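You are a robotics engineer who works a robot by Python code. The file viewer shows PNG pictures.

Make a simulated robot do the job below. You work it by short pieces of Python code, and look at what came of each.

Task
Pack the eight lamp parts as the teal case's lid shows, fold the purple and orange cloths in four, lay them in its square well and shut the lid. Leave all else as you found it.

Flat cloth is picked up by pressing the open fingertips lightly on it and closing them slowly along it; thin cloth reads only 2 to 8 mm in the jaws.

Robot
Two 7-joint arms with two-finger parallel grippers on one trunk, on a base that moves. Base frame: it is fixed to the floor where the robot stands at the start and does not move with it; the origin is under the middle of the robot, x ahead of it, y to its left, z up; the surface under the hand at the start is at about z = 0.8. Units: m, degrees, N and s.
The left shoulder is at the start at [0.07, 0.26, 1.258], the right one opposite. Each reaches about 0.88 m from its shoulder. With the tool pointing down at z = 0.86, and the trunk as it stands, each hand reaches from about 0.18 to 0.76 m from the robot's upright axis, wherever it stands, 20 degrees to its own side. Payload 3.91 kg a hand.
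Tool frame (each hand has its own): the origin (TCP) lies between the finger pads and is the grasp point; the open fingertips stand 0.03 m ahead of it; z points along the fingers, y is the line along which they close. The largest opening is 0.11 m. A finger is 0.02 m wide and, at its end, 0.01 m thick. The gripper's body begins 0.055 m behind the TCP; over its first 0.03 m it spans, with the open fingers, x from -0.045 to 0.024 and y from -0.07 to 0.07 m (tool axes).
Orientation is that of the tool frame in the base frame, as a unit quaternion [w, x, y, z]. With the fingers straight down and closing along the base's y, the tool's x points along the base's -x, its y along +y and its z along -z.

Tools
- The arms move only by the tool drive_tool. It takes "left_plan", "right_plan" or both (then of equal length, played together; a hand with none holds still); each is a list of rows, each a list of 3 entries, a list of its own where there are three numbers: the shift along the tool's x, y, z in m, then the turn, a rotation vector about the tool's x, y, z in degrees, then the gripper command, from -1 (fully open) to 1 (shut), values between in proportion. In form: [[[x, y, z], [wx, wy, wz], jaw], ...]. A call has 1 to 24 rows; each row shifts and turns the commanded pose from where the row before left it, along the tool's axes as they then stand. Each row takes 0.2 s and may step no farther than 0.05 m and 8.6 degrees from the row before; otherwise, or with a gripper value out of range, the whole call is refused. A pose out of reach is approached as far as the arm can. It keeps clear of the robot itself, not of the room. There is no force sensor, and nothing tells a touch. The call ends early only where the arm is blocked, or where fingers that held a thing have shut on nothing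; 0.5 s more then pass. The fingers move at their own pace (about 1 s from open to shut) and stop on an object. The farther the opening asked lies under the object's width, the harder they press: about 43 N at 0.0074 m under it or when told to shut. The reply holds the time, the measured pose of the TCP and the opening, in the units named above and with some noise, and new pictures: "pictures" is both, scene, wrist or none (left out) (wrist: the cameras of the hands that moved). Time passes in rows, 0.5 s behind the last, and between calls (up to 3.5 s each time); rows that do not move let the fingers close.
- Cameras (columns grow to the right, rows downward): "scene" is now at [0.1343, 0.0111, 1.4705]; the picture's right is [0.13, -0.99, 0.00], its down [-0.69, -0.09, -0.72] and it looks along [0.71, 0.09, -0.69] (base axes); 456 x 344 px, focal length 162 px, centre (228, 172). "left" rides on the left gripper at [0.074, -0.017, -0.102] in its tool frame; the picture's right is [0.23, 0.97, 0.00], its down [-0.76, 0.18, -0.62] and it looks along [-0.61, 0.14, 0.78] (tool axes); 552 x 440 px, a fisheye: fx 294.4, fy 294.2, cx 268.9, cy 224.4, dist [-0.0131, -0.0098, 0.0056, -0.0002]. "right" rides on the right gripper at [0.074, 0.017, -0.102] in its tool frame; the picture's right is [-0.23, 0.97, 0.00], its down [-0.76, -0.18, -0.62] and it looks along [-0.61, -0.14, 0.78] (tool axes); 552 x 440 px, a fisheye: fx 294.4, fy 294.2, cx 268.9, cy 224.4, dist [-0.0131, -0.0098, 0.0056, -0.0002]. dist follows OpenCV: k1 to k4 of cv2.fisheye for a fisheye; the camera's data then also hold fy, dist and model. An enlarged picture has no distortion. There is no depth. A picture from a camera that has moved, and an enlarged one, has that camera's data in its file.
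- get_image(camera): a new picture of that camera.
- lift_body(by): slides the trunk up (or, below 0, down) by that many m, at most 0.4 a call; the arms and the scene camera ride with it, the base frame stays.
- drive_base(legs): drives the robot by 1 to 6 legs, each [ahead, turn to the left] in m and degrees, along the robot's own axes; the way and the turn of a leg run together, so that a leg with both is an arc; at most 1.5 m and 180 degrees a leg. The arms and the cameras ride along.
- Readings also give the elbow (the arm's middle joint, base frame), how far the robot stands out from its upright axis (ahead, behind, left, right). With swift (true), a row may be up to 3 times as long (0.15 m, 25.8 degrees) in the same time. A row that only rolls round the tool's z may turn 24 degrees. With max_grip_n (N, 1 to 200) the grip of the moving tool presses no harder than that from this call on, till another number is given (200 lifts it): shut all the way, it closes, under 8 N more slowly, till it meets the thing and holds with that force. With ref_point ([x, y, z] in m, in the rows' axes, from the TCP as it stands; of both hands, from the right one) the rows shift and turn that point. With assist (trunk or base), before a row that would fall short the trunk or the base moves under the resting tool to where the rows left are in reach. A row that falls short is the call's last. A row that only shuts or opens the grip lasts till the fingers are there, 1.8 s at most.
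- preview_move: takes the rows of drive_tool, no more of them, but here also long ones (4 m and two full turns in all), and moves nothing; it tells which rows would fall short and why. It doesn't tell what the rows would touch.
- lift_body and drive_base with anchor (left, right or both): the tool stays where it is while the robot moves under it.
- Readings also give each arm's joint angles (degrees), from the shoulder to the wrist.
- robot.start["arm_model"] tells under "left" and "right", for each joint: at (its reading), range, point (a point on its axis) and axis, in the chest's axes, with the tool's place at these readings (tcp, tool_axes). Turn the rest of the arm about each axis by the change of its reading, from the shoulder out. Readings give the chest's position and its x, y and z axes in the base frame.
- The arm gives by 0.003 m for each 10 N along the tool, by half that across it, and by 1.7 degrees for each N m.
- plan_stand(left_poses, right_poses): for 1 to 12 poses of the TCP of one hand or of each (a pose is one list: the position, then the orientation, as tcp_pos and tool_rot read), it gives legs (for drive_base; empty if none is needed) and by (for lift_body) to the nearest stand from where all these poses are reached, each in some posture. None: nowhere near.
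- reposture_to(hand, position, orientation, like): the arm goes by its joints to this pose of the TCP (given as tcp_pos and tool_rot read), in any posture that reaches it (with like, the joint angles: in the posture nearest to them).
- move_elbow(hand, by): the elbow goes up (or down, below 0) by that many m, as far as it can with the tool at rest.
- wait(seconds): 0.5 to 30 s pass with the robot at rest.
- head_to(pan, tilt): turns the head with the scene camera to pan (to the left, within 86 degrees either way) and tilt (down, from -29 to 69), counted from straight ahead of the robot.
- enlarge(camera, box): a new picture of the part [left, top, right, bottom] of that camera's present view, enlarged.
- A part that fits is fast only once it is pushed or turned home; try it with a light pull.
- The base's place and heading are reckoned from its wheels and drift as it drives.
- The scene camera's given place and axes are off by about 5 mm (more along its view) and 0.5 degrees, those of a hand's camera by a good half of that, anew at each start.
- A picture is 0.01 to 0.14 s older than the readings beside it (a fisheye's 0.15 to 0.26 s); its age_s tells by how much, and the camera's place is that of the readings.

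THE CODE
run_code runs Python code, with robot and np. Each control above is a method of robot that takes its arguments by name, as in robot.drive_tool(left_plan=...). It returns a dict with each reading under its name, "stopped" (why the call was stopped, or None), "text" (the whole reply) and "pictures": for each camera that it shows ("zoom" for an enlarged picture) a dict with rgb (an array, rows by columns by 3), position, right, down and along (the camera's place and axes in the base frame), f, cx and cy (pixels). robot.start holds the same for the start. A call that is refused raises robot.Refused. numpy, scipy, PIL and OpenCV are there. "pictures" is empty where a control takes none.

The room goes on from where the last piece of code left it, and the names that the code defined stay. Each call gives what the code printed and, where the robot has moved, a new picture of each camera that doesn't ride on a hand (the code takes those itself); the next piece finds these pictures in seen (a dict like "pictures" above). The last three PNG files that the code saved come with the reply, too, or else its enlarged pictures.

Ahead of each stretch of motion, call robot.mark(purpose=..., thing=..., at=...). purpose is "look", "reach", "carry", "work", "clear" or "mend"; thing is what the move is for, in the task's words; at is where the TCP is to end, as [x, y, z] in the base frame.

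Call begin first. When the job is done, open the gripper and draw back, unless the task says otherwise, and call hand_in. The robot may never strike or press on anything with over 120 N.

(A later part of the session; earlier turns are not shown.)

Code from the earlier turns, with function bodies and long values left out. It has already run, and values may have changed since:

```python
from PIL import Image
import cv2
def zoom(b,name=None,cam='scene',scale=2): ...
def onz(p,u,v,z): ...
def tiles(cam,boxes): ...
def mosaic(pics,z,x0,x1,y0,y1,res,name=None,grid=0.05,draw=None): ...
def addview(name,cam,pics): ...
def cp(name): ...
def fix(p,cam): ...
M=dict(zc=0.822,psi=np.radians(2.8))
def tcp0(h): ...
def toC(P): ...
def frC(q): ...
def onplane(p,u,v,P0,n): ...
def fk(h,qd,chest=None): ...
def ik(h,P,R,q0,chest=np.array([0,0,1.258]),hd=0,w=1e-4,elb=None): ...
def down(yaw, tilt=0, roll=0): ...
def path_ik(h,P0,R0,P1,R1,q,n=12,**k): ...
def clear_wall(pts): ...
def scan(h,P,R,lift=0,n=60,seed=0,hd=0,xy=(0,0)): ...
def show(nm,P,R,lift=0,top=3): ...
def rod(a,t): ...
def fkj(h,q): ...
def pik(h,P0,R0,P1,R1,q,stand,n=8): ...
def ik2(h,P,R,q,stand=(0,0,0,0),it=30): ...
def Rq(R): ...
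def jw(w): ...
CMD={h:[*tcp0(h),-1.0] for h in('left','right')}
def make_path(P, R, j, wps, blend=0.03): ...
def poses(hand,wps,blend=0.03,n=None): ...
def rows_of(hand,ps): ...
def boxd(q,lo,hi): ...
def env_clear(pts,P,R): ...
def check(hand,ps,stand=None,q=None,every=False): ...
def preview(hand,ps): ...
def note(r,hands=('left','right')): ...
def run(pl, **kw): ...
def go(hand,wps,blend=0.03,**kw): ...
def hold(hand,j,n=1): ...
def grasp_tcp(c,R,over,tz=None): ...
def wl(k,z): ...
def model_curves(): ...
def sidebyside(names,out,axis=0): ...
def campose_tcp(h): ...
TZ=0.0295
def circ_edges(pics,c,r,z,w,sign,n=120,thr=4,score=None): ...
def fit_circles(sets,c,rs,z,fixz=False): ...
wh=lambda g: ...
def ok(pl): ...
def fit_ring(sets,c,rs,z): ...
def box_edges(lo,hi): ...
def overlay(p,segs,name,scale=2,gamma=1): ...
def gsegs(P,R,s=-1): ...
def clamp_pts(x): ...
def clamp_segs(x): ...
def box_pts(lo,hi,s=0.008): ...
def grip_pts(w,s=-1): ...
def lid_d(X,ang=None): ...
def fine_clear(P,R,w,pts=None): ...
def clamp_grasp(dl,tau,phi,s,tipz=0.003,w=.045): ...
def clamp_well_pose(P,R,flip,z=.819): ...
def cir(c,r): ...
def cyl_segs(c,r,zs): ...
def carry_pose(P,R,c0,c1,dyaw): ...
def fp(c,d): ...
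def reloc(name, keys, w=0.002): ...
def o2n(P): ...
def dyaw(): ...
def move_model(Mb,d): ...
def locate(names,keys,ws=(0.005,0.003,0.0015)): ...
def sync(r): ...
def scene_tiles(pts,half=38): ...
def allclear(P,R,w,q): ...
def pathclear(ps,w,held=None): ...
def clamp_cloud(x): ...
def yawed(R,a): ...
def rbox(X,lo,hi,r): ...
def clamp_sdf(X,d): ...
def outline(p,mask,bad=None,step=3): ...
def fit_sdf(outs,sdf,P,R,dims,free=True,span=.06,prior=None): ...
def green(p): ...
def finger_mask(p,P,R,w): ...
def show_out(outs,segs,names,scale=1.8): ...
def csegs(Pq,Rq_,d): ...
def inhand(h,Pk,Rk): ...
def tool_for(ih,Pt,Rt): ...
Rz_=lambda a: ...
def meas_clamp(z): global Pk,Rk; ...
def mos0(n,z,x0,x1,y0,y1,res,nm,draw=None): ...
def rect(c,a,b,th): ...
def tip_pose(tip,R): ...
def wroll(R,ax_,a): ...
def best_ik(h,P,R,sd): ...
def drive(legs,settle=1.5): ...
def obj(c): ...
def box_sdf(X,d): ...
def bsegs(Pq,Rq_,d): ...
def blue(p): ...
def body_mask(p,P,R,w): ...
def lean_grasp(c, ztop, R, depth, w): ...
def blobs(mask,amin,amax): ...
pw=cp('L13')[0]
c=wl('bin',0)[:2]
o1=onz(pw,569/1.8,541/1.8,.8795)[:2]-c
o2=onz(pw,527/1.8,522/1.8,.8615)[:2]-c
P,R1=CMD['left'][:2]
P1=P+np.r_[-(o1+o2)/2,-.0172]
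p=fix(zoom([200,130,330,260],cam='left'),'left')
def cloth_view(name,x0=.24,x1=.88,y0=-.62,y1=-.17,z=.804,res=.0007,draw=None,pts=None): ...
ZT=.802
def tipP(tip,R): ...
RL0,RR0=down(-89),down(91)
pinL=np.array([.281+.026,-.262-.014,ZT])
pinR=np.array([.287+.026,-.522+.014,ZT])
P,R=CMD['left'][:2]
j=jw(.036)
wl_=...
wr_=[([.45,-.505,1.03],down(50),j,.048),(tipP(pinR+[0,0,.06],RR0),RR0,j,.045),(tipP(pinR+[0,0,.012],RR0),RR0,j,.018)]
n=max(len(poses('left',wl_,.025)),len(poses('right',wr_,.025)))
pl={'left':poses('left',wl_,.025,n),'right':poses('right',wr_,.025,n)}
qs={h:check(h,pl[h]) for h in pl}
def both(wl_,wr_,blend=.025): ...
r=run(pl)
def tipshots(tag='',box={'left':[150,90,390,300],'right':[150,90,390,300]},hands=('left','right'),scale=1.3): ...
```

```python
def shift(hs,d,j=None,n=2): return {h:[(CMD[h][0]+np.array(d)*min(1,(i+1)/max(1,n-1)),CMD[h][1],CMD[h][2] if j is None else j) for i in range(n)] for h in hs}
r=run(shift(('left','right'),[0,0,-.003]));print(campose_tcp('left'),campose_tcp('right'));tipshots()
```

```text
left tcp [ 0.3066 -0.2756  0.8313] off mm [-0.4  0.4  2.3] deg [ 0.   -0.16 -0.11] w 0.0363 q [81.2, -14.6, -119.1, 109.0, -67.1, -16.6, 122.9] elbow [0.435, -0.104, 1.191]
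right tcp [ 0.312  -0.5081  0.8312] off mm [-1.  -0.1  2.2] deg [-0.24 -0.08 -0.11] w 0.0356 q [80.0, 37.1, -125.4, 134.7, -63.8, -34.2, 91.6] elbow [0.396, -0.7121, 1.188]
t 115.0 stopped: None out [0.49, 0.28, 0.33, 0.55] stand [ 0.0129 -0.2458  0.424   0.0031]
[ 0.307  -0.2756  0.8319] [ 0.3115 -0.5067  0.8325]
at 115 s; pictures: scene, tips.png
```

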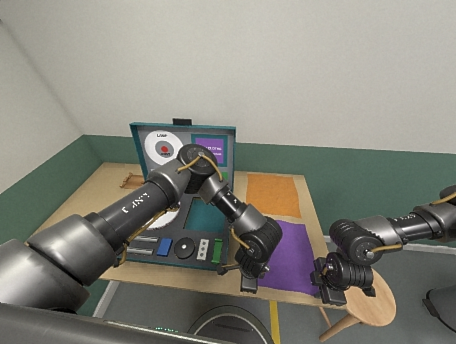

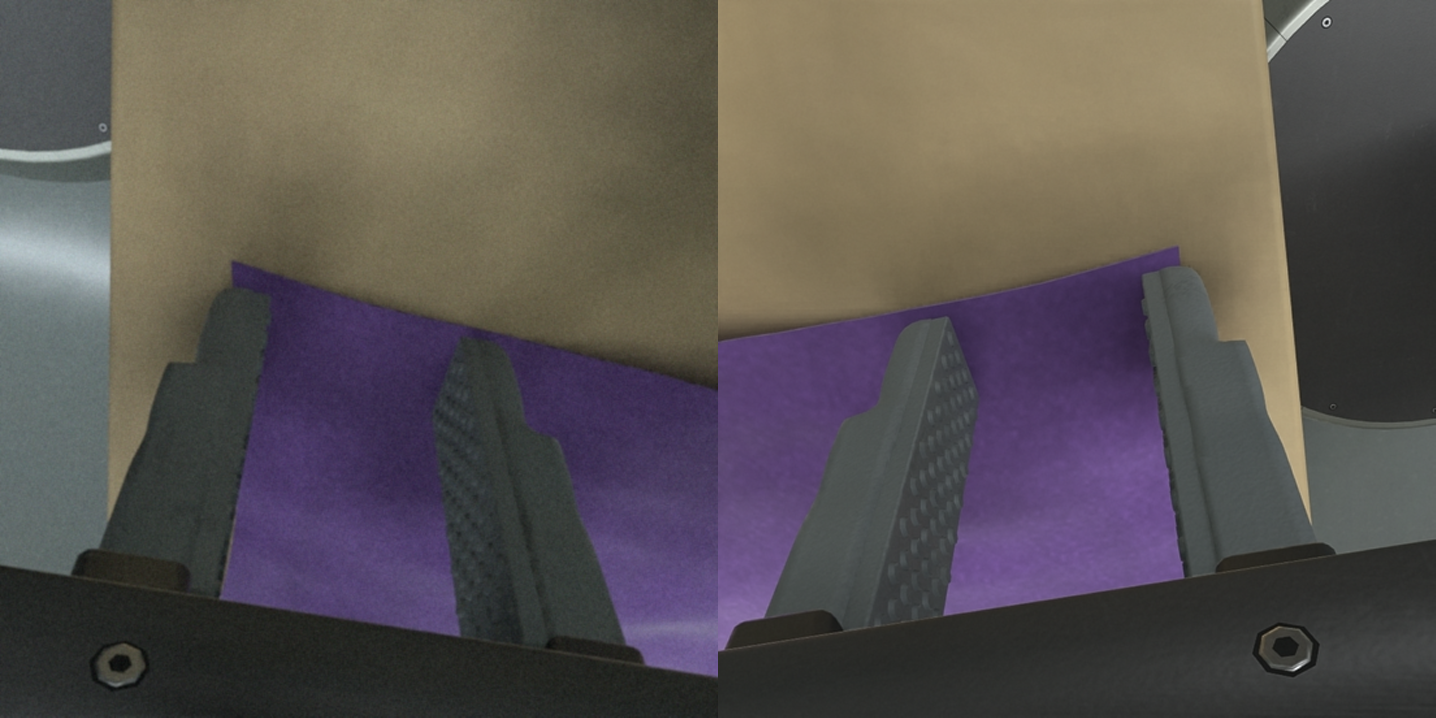

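```python
def closing(hs,w0,n=6): return {h:[(CMD[h][0],CMD[h][1],jw(w)) for w in np.linspace(w0,0.008,n+1)[1:]]+[(CMD[h][0],CMD[h][1],1)]*2 for h in hs}
robot.mark(purpose='work',thing='purple cloth',at=[float(x) for x in CMD['left'][0]])
r=run(closing(('left','right'),.036),max_grip_n=30);tipshots()
```

```text
left tcp [ 0.3066 -0.2757  0.8313] off mm [-0.4  0.3  2.3] deg [-0.08  0.08 -0.19] w 0.002 q [81.2, -14.4, -118.9, 109.0, -67.0, -16.5, 122.6] elbow [0.436, -0.103, 1.191]
right tcp [ 0.3117 -0.5076  0.8312] off mm [-1.3  0.4  2.2] deg [ 0.   -0.16 -0.03] w 0.002 q [79.9, 37.3, -125.3, 134.8, -63.7, -34.1, 91.3] elbow [0.396, -0.713, 1.188]
t 118.6 stopped: None out [0.49, 0.28, 0.33, 0.55] stand [ 0.0131 -0.2459  0.424   0.0028]
at 119 s; pictures: scene, tips.png
```

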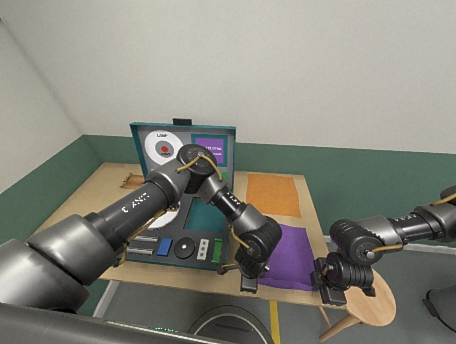

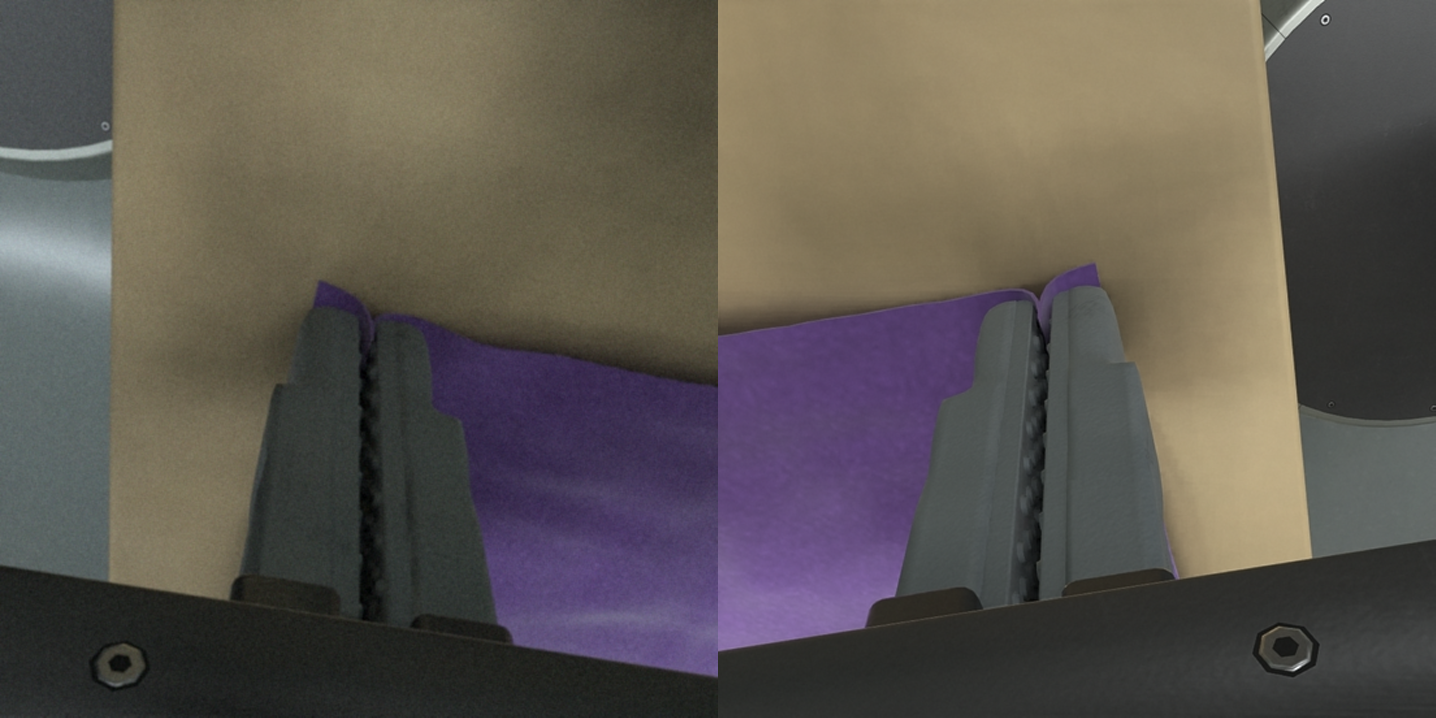

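```python
cloth_view('m0',x1=.62,res=.0005,pts=[[.48,-.29,.8],[.48,-.48,.8],[.36,-.39,.8]])
def arc_rows(pins,R0s,a0,a1,n,rx,rz,roll,z0=.006,dirv=(1,0,0)):
    dirv=np.array(dirv,float);axr=np.cross([0,0,1],dirv);o={}
    for h in pins:
        o[h]=[]
        for a in np.linspace(a0,a1,n+1)[1:]:
            R=wroll(R0s[h],axr,roll*a/np.pi);o[h].append((tipP(pins[h]+dirv*rx*(1-np.cos(a))+[0,0,z0*a/np.pi+rz*np.sin(a)],R),R,1))
    return o
pins={'left':pinL,'right':pinR};R0s={'left':RL0,'right':RR0}
pl=arc_rows(pins,R0s,0,np.pi/2,7,.088,.078,24);ok(pl)
robot.mark(purpose='work',thing='purple cloth',at=[.49,-.276,.84])
r=run(pl)
L_=robot.get_image(camera='left')['pictures']['left'];R_=robot.get_image(camera='right')['pictures']['right']
Image.fromarray(np.concatenate([L_['rgb'],R_['rgb']],1)).resize((1656,660)).save('w.png')
zoom([225,200,345,290],'z2')
```

```text
left tcp [ 0.4017 -0.2755  0.9124] off mm [0.6 0.5 0.5] deg [-0.1  -0.31  0.07] w 0.002 q [90.7, -6.1, -109.7, 95.7, -67.9, 10.2, 102.2] elbow [0.456, -0.052, 1.255]
right tcp [ 0.407  -0.5083  0.9123] off mm [-0.1 -0.3  0.4] deg [0.23 0.02 0.12] w 0.002 q [95.6, 37.5, -119.3, 119.6, -67.0, 3.3, 78.5] elbow [0.404, -0.712, 1.276]
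t 120.5 stopped: None out [0.5, 0.28, 0.32, 0.55] stand [ 0.014  -0.2464  0.424   0.0027]
at 121 s; pictures: scene, m0.png, w.png, z2.png
```

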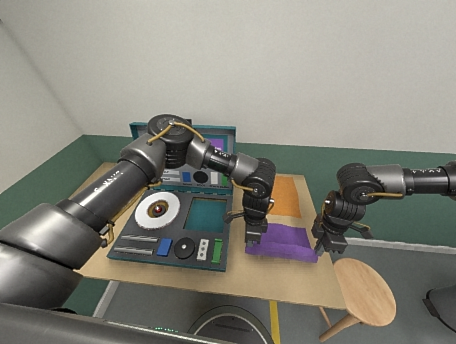

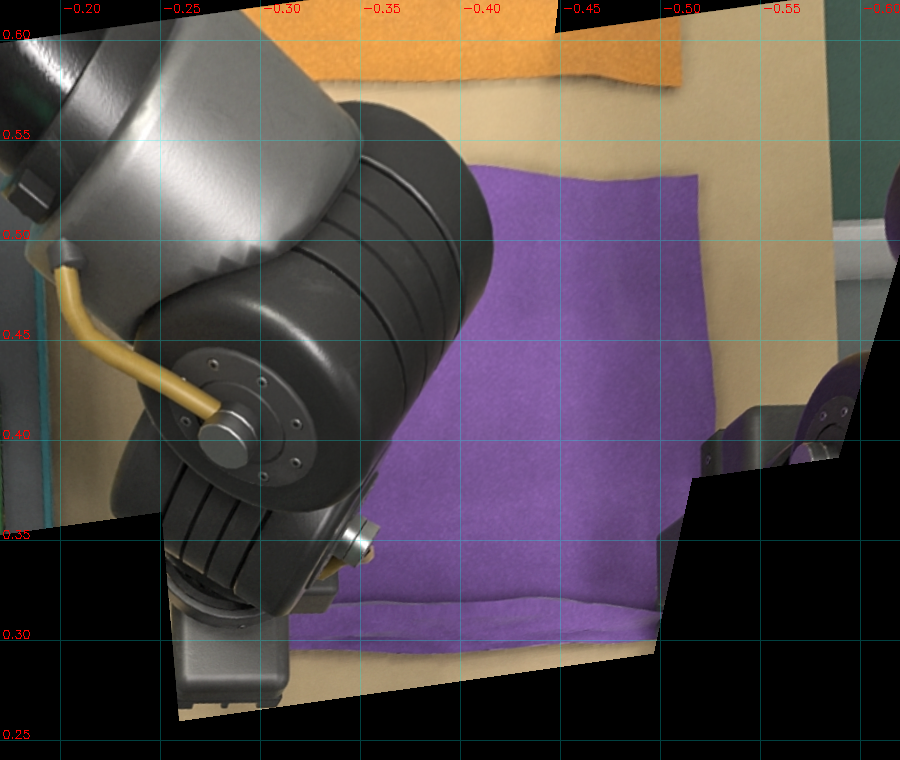

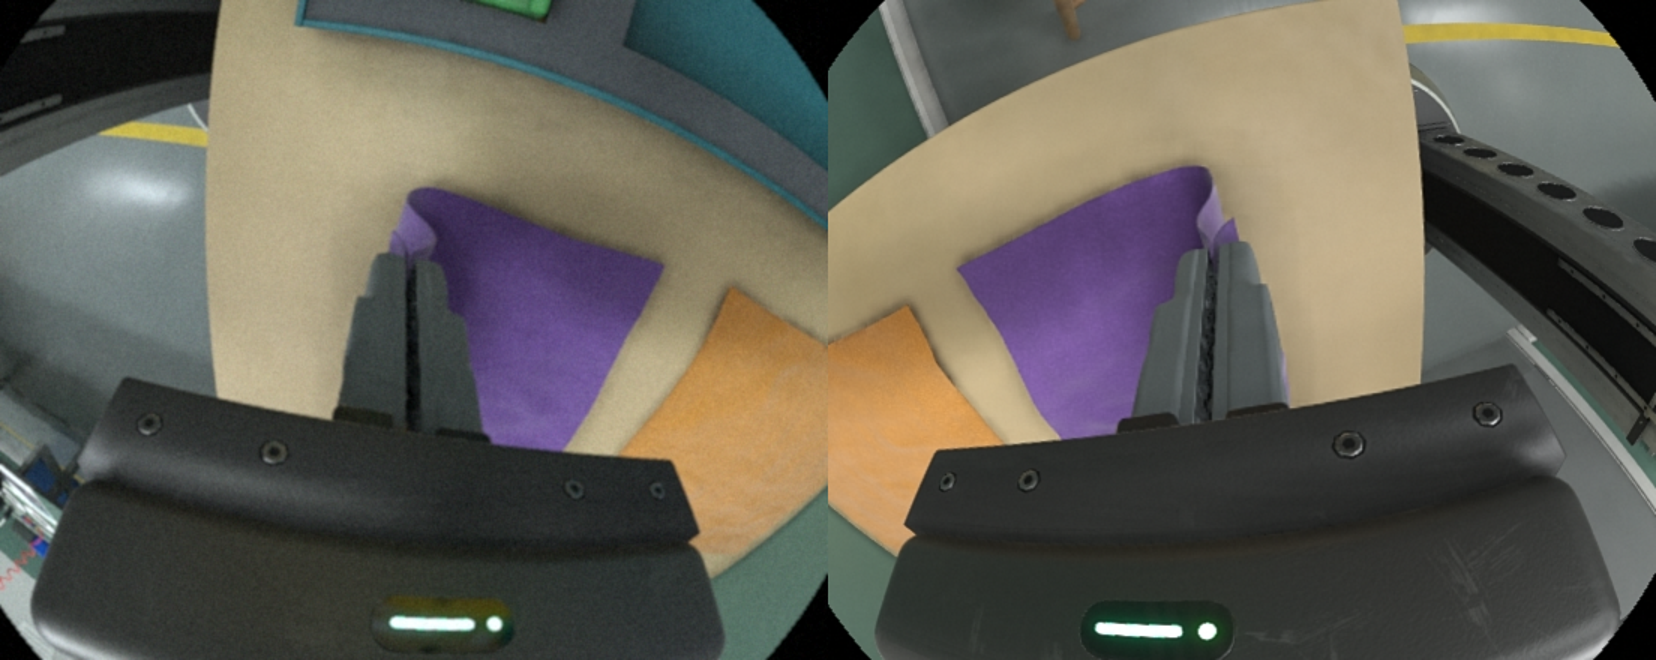

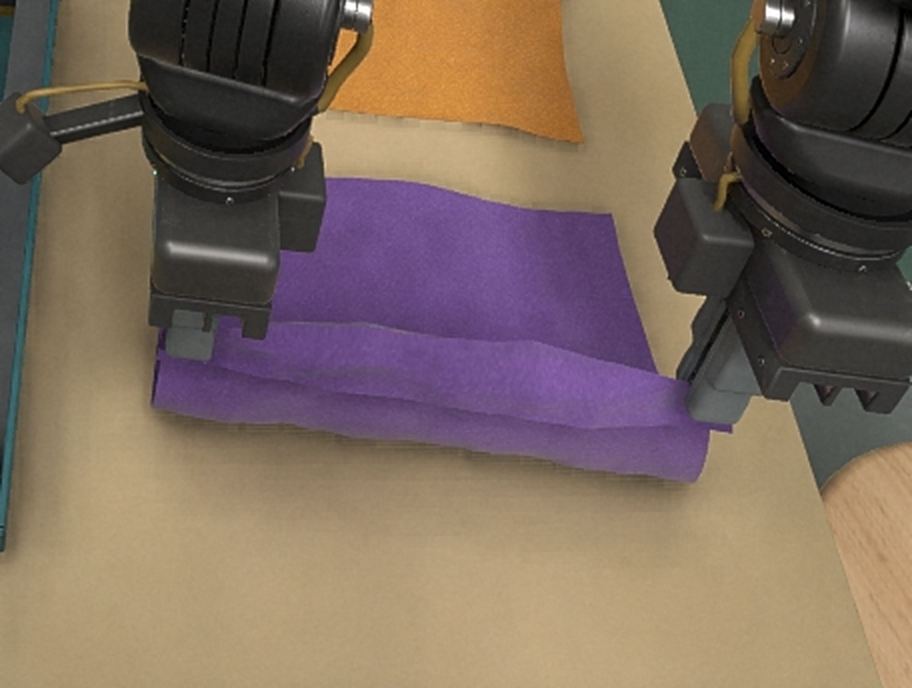

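```python
pl=arc_rows(pins,R0s,np.pi/2,np.pi,7,.088,.078,24,z0=.012)
for h in pl: pl[h].append(pl[h][-1])
ok(pl);r=run(pl)
def wrists(name='w.png'):
    L_=robot.get_image(camera='left')['pictures']['left'];R_=robot.get_image(camera='right')['pictures']['right']
    Image.fromarray(np.concatenate([L_['rgb'],R_['rgb']],1)).resize((1656,660)).save(name);return L_,R_
L_,R_=wrists();tipshots();zoom([225,195,345,285],'z2')
```

```text
left tcp [ 0.4954 -0.2756  0.84  ] off mm [ 0.4  0.4 -0.9] deg [-0.22  0.   -0.04] w 0.002 q [82.8, -18.9, -129.5, 46.5, -65.7, 41.8, 69.6] elbow [0.428, -0.128, 1.196]
right tcp [ 0.5    -0.5084  0.8409] off mm [-1.  -0.4 -0. ] deg [ 0.1   0.   -0.11] w 0.002 q [86.6, 22.7, -124.2, 76.8, -68.6, 24.4, 52.4] elbow [0.444, -0.626, 1.221]
t 123.1 stopped: None out [0.63, 0.28, 0.33, 0.47] stand [ 0.0142 -0.2463  0.424   0.0017]
at 123 s; pictures: scene, w.png, tips.png, z2.png
```

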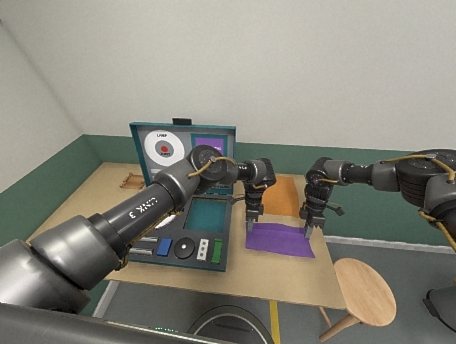

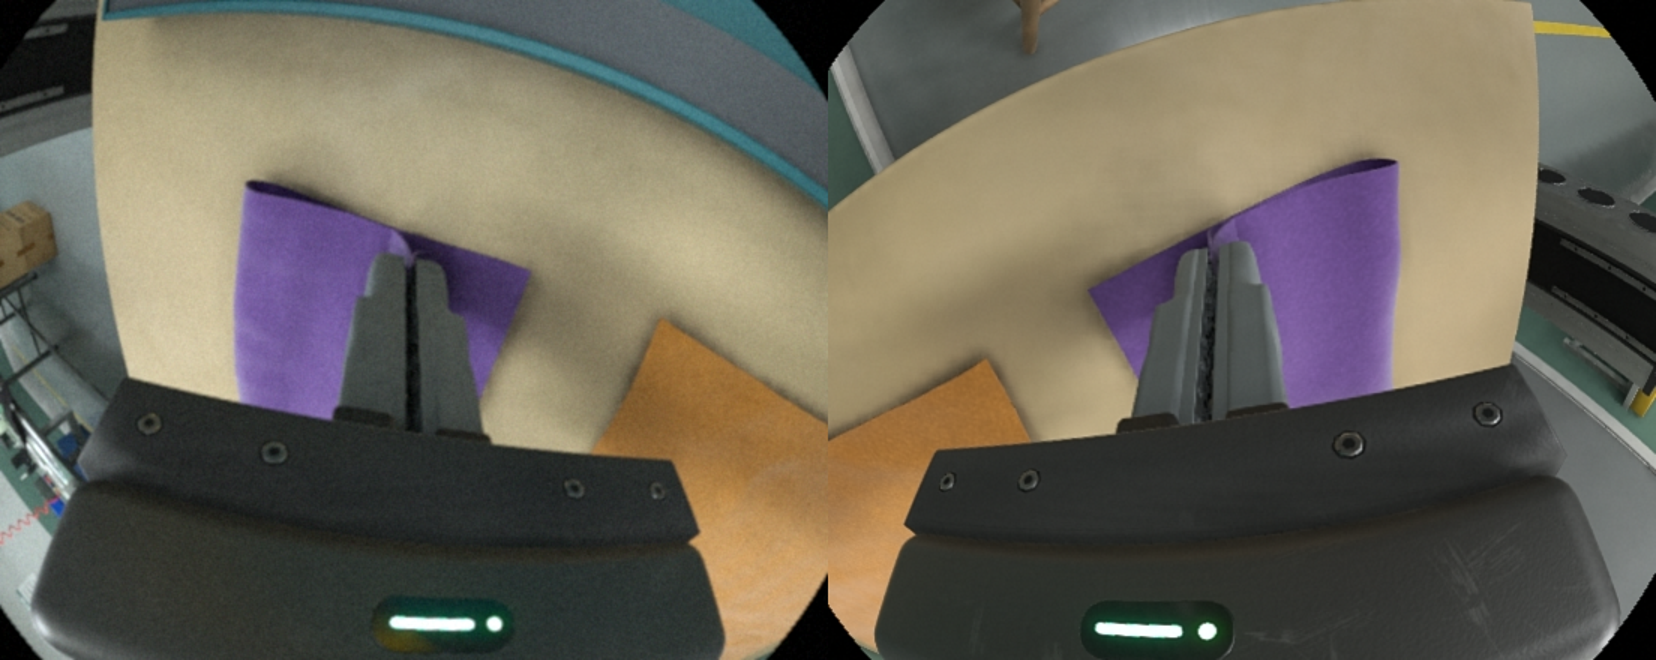

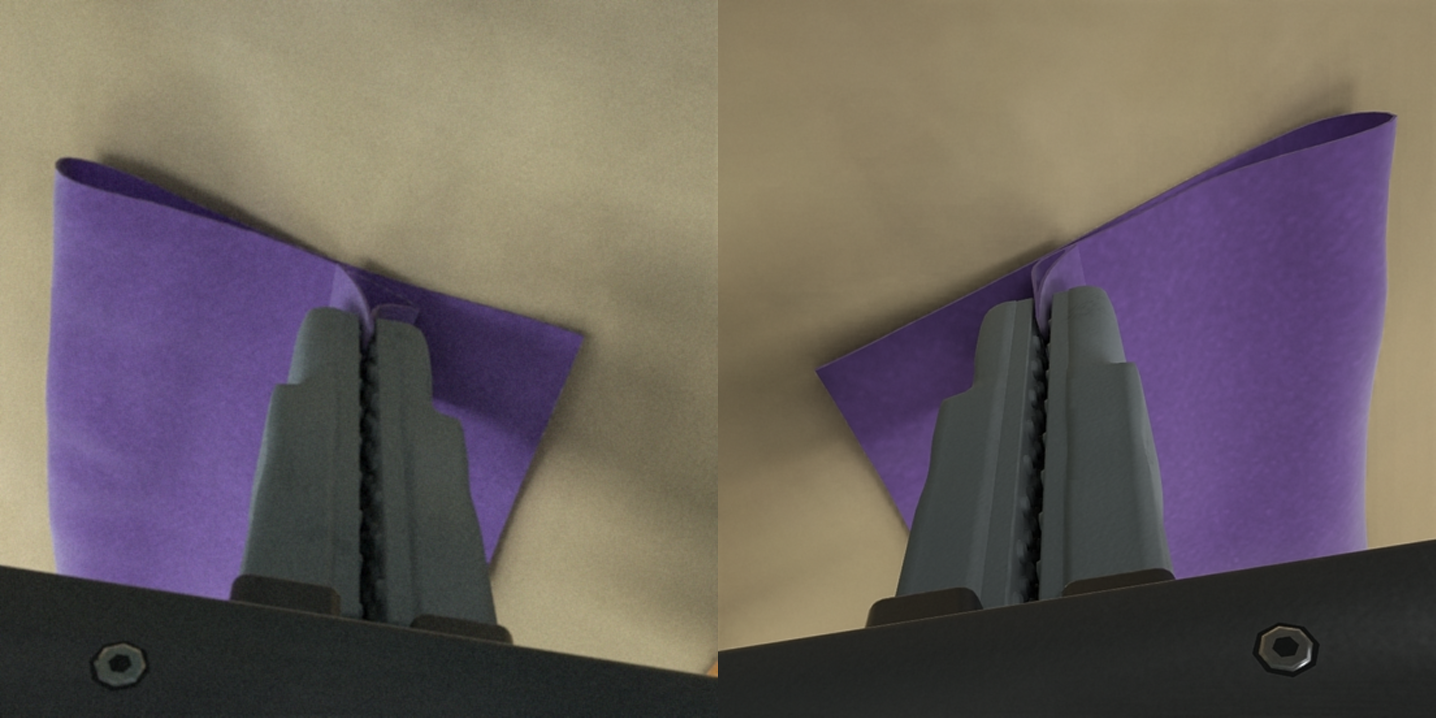

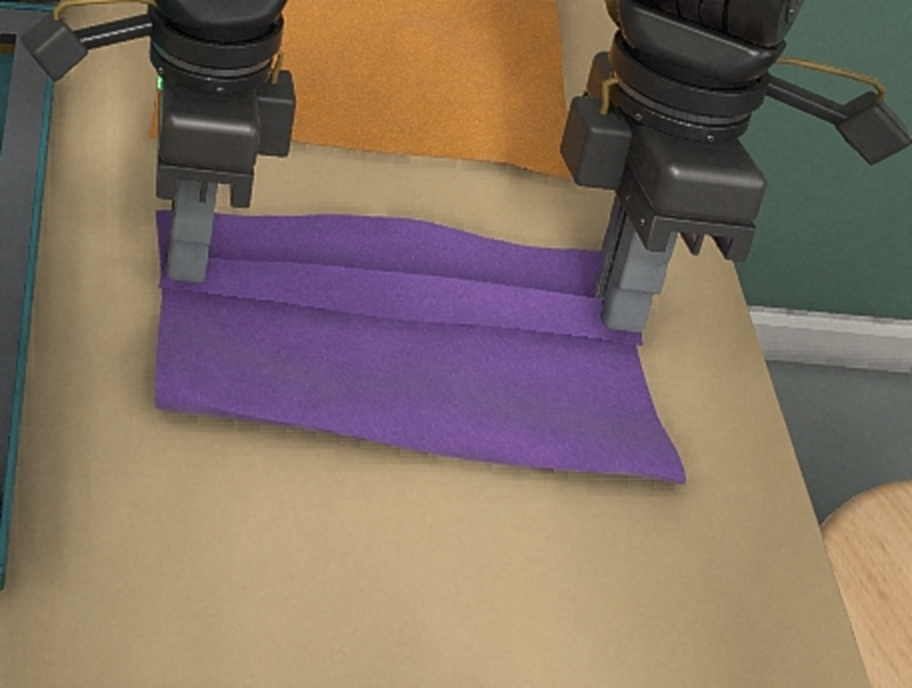

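```python
for p,h,far,fold in((L_,'left',(531,271),(246,185)),(R_,'right',(261,291),(569,162))):
    q=fix(p,h);a=onz(q,far[0]/1.5,far[1]/1.5,.804);b=onz(q,fold[0]/1.5,fold[1]/1.5,.809);print(h,a,b,'lower length',a[0]-b[0])
```

```text
left [ 0.5228 -0.2558  0.804 ] [ 0.4058 -0.2658  0.809 ] lower length 0.11693225749816333
right [ 0.5332 -0.5149  0.804 ] [ 0.4043 -0.5225  0.809 ] lower length 0.1288924776638889
at 123 s; pictures: none, as the robot has not moved
```

```python
pl={}
for h,d in(('left',-.009),('right',-.004)):
    P,R=CMD[h][:2];P=P+[d,0,0];j=jw(.04)
    pl[h]=[(P-[d/2,0,0],R,1),(P,R,1),(P+[0,0,.002],R,j),(P+[0,0,.008],R,j),(P+[.002,0,.018],R,j),(P+[.004,0,.034],wroll(R,[0,1,0],-4),j),(P+[.004,0,.055],wroll(R,[0,1,0],-10),j),(P+[.002,0,.07],wroll(R,[0,1,0],-14),j)]
ok(pl);robot.mark(purpose='clear',thing='purple cloth',at=[float(x) for x in pl['left'][-1][0]])
r=run(pl)
if not r['stopped']: pass
L_,R_=wrists();cloth_view('m0',x0=.33,x1=.62,res=.0005,pts=[[.48,-.31,.8],[.48,-.46,.8]]);
```

```text
left tcp [ 0.4883 -0.2759  0.9107] off mm [ 0.3  0.1 -0.2] deg [ 0.18 -0.18  0.2 ] w 0.04 q [92.6, -8.9, -114.9, 76.7, -66.6, 17.9, 87.5] elbow [0.452, -0.069, 1.264]
right tcp [ 0.4982 -0.5083  0.9107] off mm [-0.8 -0.3 -0.2] deg [ 0.07 -0.1  -0.11] w 0.04 q [95.9, 32.2, -119.5, 99.9, -67.0, 9.7, 65.7] elbow [0.421, -0.6819, 1.28]
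t 125.4 stopped: None out [0.57, 0.28, 0.32, 0.52] stand [ 0.0141 -0.2463  0.424   0.0026]
at 126 s; pictures: scene, w.png, m0.png
```

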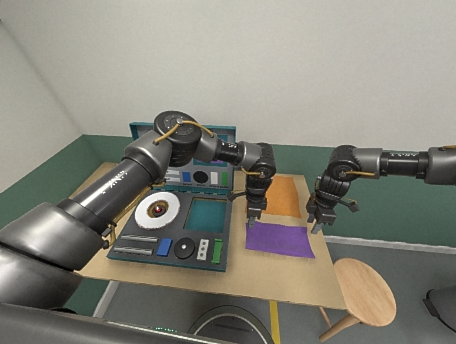

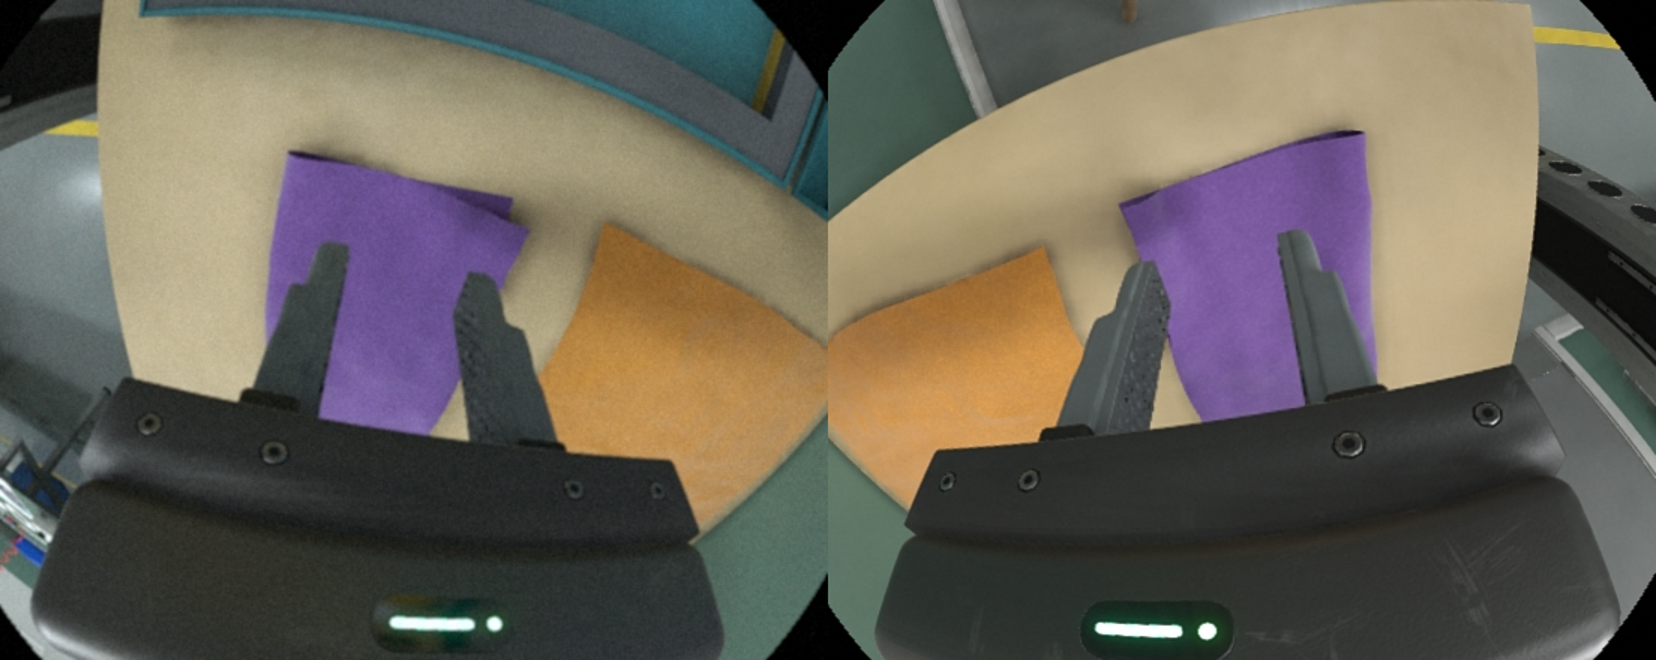

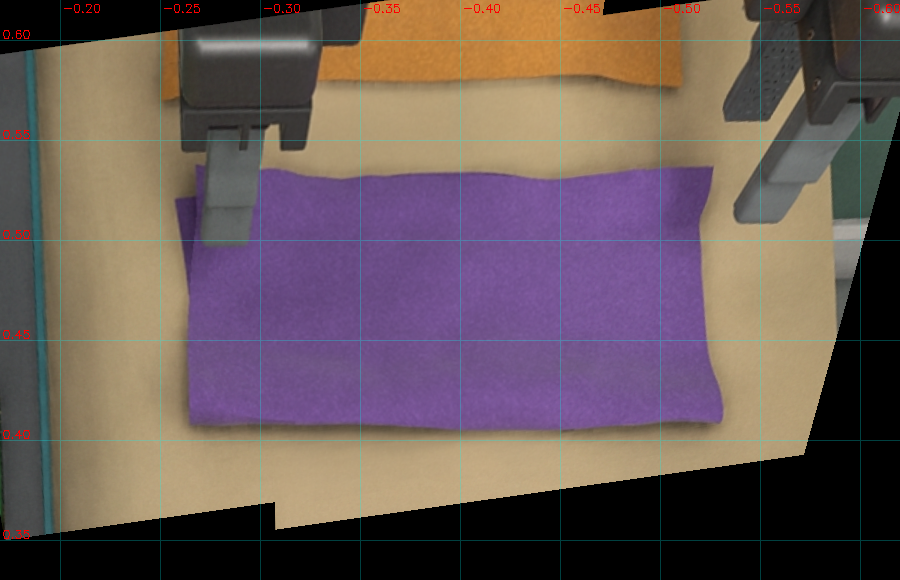

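```python
RR2=down(180);pin2=np.array([.470,-.493,ZT]);j=jw(.04)
P,R=CMD['left'][:2]
wl_=[([.46,-.15,.975],down(-88,0),j,.045),([.42,.13,1.0],down(-88),j,.048)]
wr_=[(tipP(pin2+[0,0,.045],RR2),RR2,j,.03),(tipP(pin2+[0,0,.012],RR2),RR2,j,.018)]
pl=both(wl_,wr_,.02)
pl['right']+=[(tipP(pin2+[0,0,dz],RR2),RR2,j) for dz in(.005,0,-.002,-.002)];pl['left']+=[pl['left'][-1]]*4
qs={h:check(h,pl[h]) for h in pl};ok(pl)
fold=arc_rows({'right':pin2},{'right':RR2},0,np.pi,8,.081,.075,22,z0=.014,dirv=(0,1,0));check('right',fold['right'],q=qs['right'])
print(robot.preview_move(right_plan=rows_of('right',pl['right'][1::2]+fold['right']))['text'])
robot.mark(purpose='reach',thing='purple cloth',at=[float(x) for x in tipP(pin2,RR2)])
r=run(pl);tipshots(hands=('right',),box={'right':[120,40,420,320]},scale=1.7)
```

```text
left 18 rows; ikerr 0.0000 q [ 112.   57. -120.  127.  -74.    2.   68.] elbow [0.297 0.319 1.331] {'lid': 0.131, 'lwall': 0.243, 'bwall': 0.281, 'table': 0.133}
right 18 rows; ikerr 0.0001 q [  91.   29. -130.  107.  -51.  -10.  -16.] elbow [ 0.428 -0.669  1.245] {'lid': 0.285, 'lwall': 1.07, 'bwall': 0.263, 'table': 0.054}
right 8 rows; ikerr 0.0000 q [  90.  -12. -130.   85.  -72.    6.    7.] elbow [ 0.45  -0.403  1.238] {'lid': 0.114, 'lwall': 0.822, 'bwall': 0.259, 'table': 0.041}
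right hand would fall short: row 14, 15, 16, 17 (row 14: the arm would meet the other arm; short by 0.035 m and 3.0 degrees; the last pose is in reach with the trunk moved by -0.4 m; with assist the robot looks for a place from which the rows are in reach)
left tcp [0.4193 0.1309 1.0002] off mm [-0.7  0.9  0.2] deg [ 0.   -0.16 -0.06] w 0.04 q [111.5, 57.4, -120.0, 126.8, -73.9, 2.3, 68.3] elbow [0.296, 0.32, 1.331]
right tcp [ 0.4694 -0.4927  0.8316] off mm [-0.6  0.3  2.1] deg [-0.34 -0.11 -0.11] w 0.04 q [87.1, 31.7, -123.3, 106.4, -57.1, -11.9, -17.4] elbow [0.421, -0.68, 1.228]
t 129.4 stopped: None out [0.55, 0.28, 0.64, 0.52] stand [ 0.0134 -0.2459  0.4183  0.0037]
at 129 s; pictures: scene, tips.png
```

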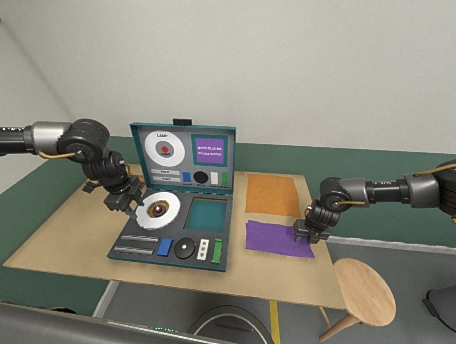

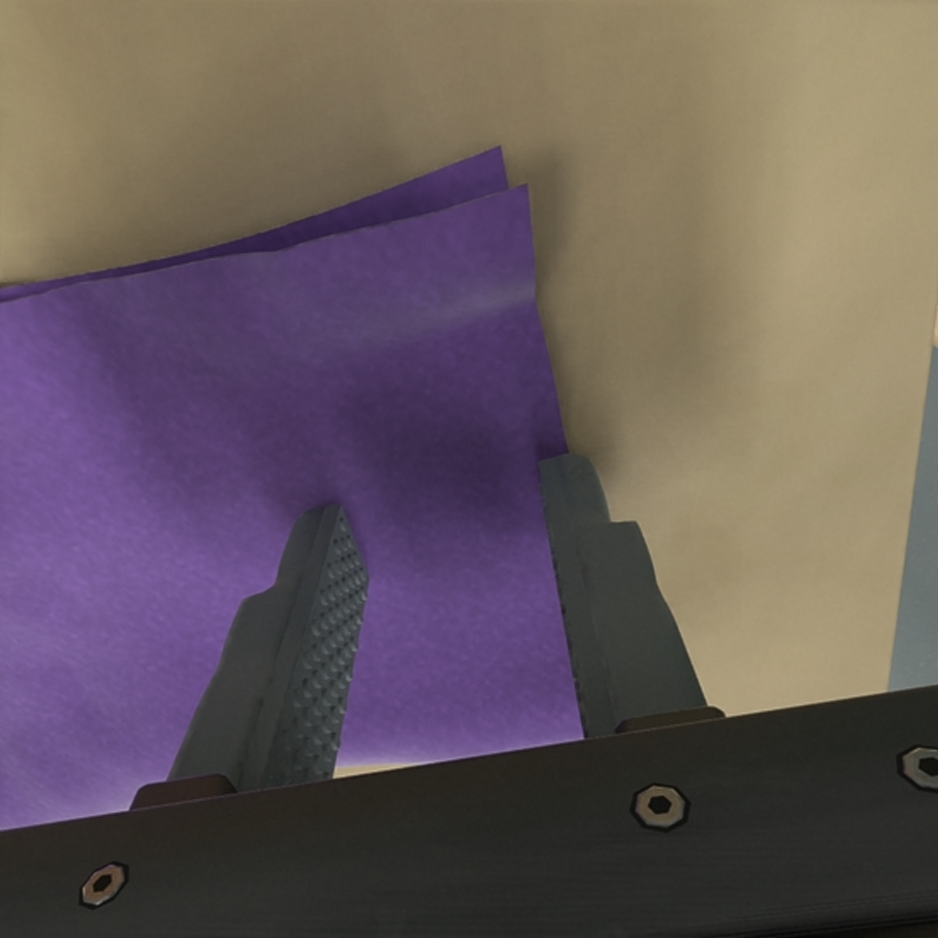

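```python
robot.mark(purpose='work',thing='purple cloth',at=[float(x) for x in CMD['right'][0]])
r=run(closing(('right',),.04));tipshots(hands=('right',),box={'right':[120,40,420,320]},scale=1.7)
cloth_view('m0',x0=.33,x1=.62,res=.0005,pts=[[.48,-.31,.8],[.48,-.46,.8]]);
```

```text
right tcp [ 0.4695 -0.4931  0.8317] off mm [-0.5 -0.1  2.2] deg [-0.34  0.   -0.34] w 0.002 q [87.1, 31.8, -123.1, 106.3, -57.3, -11.7, -17.5] elbow [0.421, -0.681, 1.228]
t 132.5 stopped: None out [0.56, 0.28, 0.64, 0.52] stand [ 0.0133 -0.2458  0.424   0.0036]
at 133 s; pictures: scene, tips.png, m0.png
```

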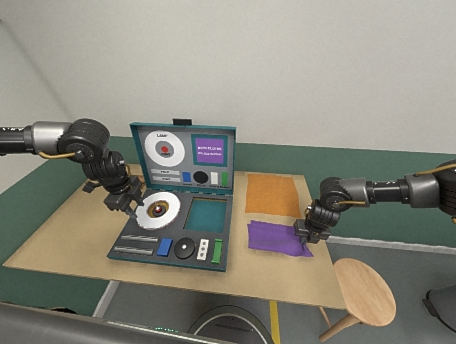

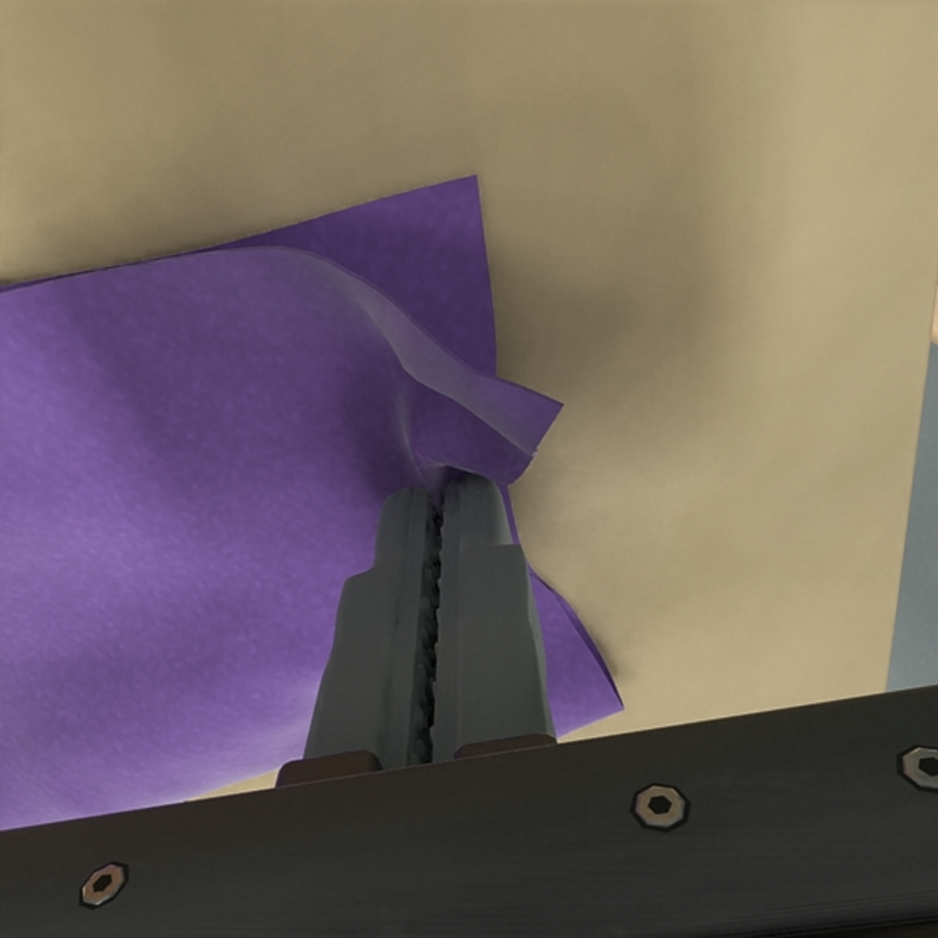

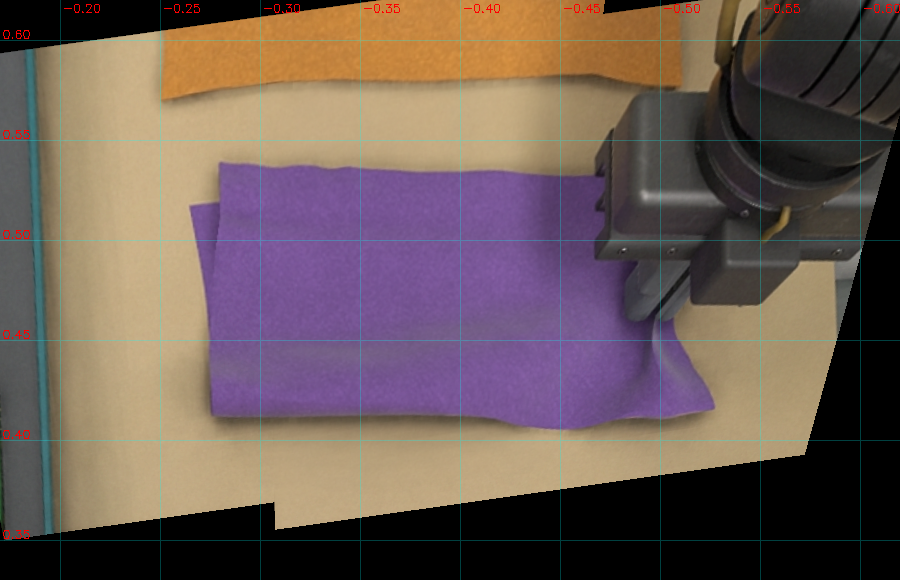

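```python
pl=arc_rows({'right':pin2},{'right':RR2},0,np.radians(25),3,.084,.075,22,z0=.014,dirv=(0,1,0));pl['right'].append(pl['right'][-1])
r=run(pl);tipshots(hands=('right',),box={'right':[120,40,420,320]},scale=1.7)
zoom([275,212,335,262],'z2')
```

```text
right tcp [ 0.4689 -0.484   0.865 ] off mm [-1.1 -0.4 -0.1] deg [ 0.08 -0.01 -0.23] w 0.002 q [91.0, 29.5, -121.9, 110.0, -62.9, -10.1, -11.2] elbow [0.429, -0.667, 1.251]
t 133.6 stopped: None out [0.55, 0.28, 0.64, 0.5] stand [ 0.014  -0.2462  0.424   0.0036]
at 134 s; pictures: scene, tips.png, z2.png
```

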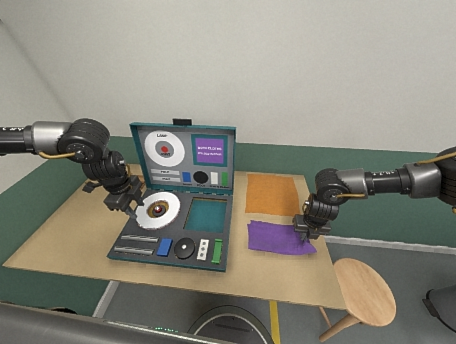

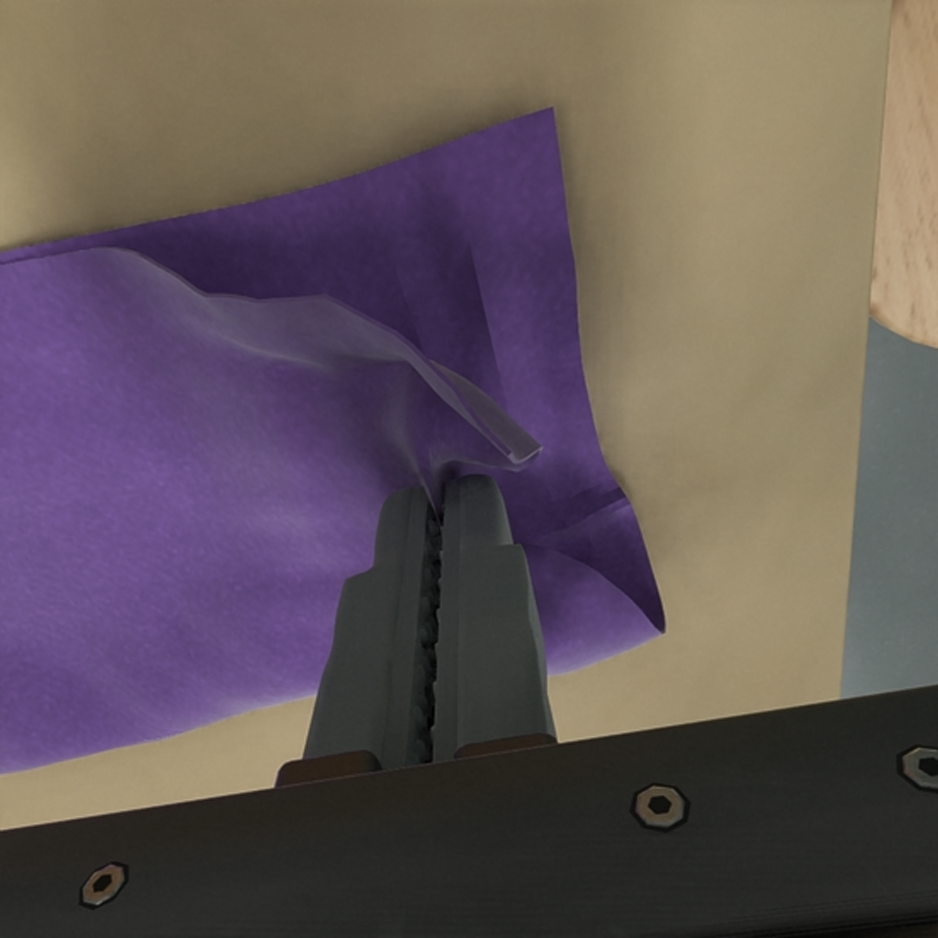

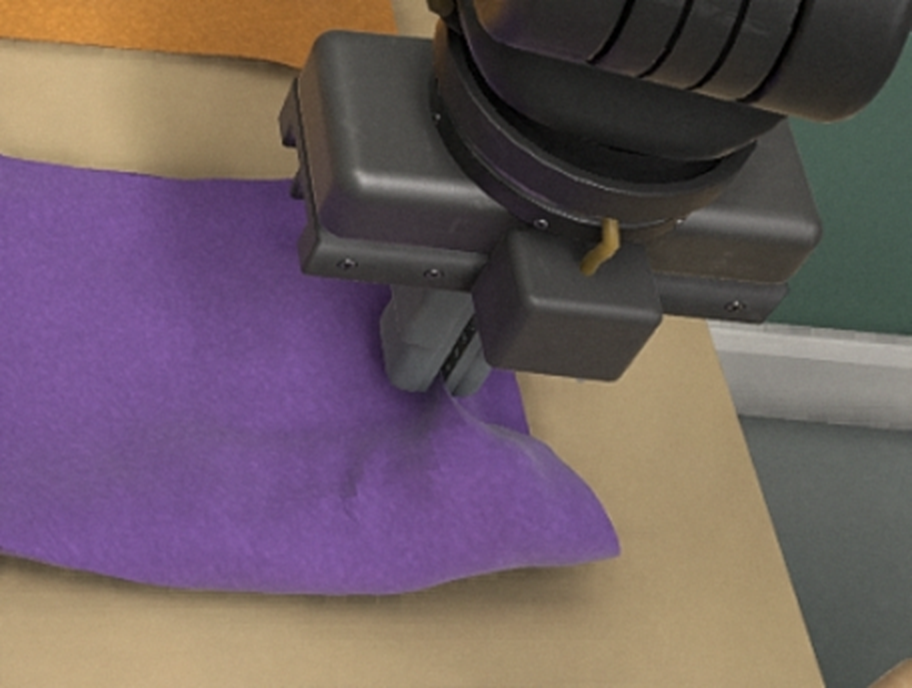

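```python
robot.mark(purpose='mend',thing='purple cloth',at=[float(x) for x in tipP(pin2,RR2)])
back=arc_rows({'right':pin2},{'right':RR2},np.radians(25),0,3,.084,.075,22,z0=.014,dirv=(0,1,0))['right']
P=tipP(pin2,RR2);back[-1]=(P+[0,0,.001],RR2,1)
back+=[(P+[0,0,.0005],RR2,jw(.02)),(P+[0,0,.0005],RR2,jw(.04)),(P+[0,0,.012],RR2,jw(.044)),(P+[0,-.008,.025],RR2,jw(.044)),(P+[0,-.008,.025],RR2,jw(.044))]
r=run({'right':back});tipshots(hands=('right',),box={'right':[120,40,420,320]},scale=1.7)
addview('RC','right',tiles('right',[(150,40,380,300)]));mosaic(cp('RC'),.804,.39,.56,-.57,-.42,.0002,'m0',grid=.01);
```

```text
right tcp [ 0.4693 -0.501   0.8562] off mm [-0.7  0.  -0.3] deg [-0.23  0.23 -0.23] w 0.0438 q [90.5, 33.8, -122.5, 109.7, -59.4, -9.9, -16.4] elbow [0.416, -0.692, 1.245]
t 136.0 stopped: None out [0.56, 0.28, 0.64, 0.53] stand [ 0.0143 -0.246   0.424   0.0014]
at 136 s; pictures: scene, tips.png, m0.png
```

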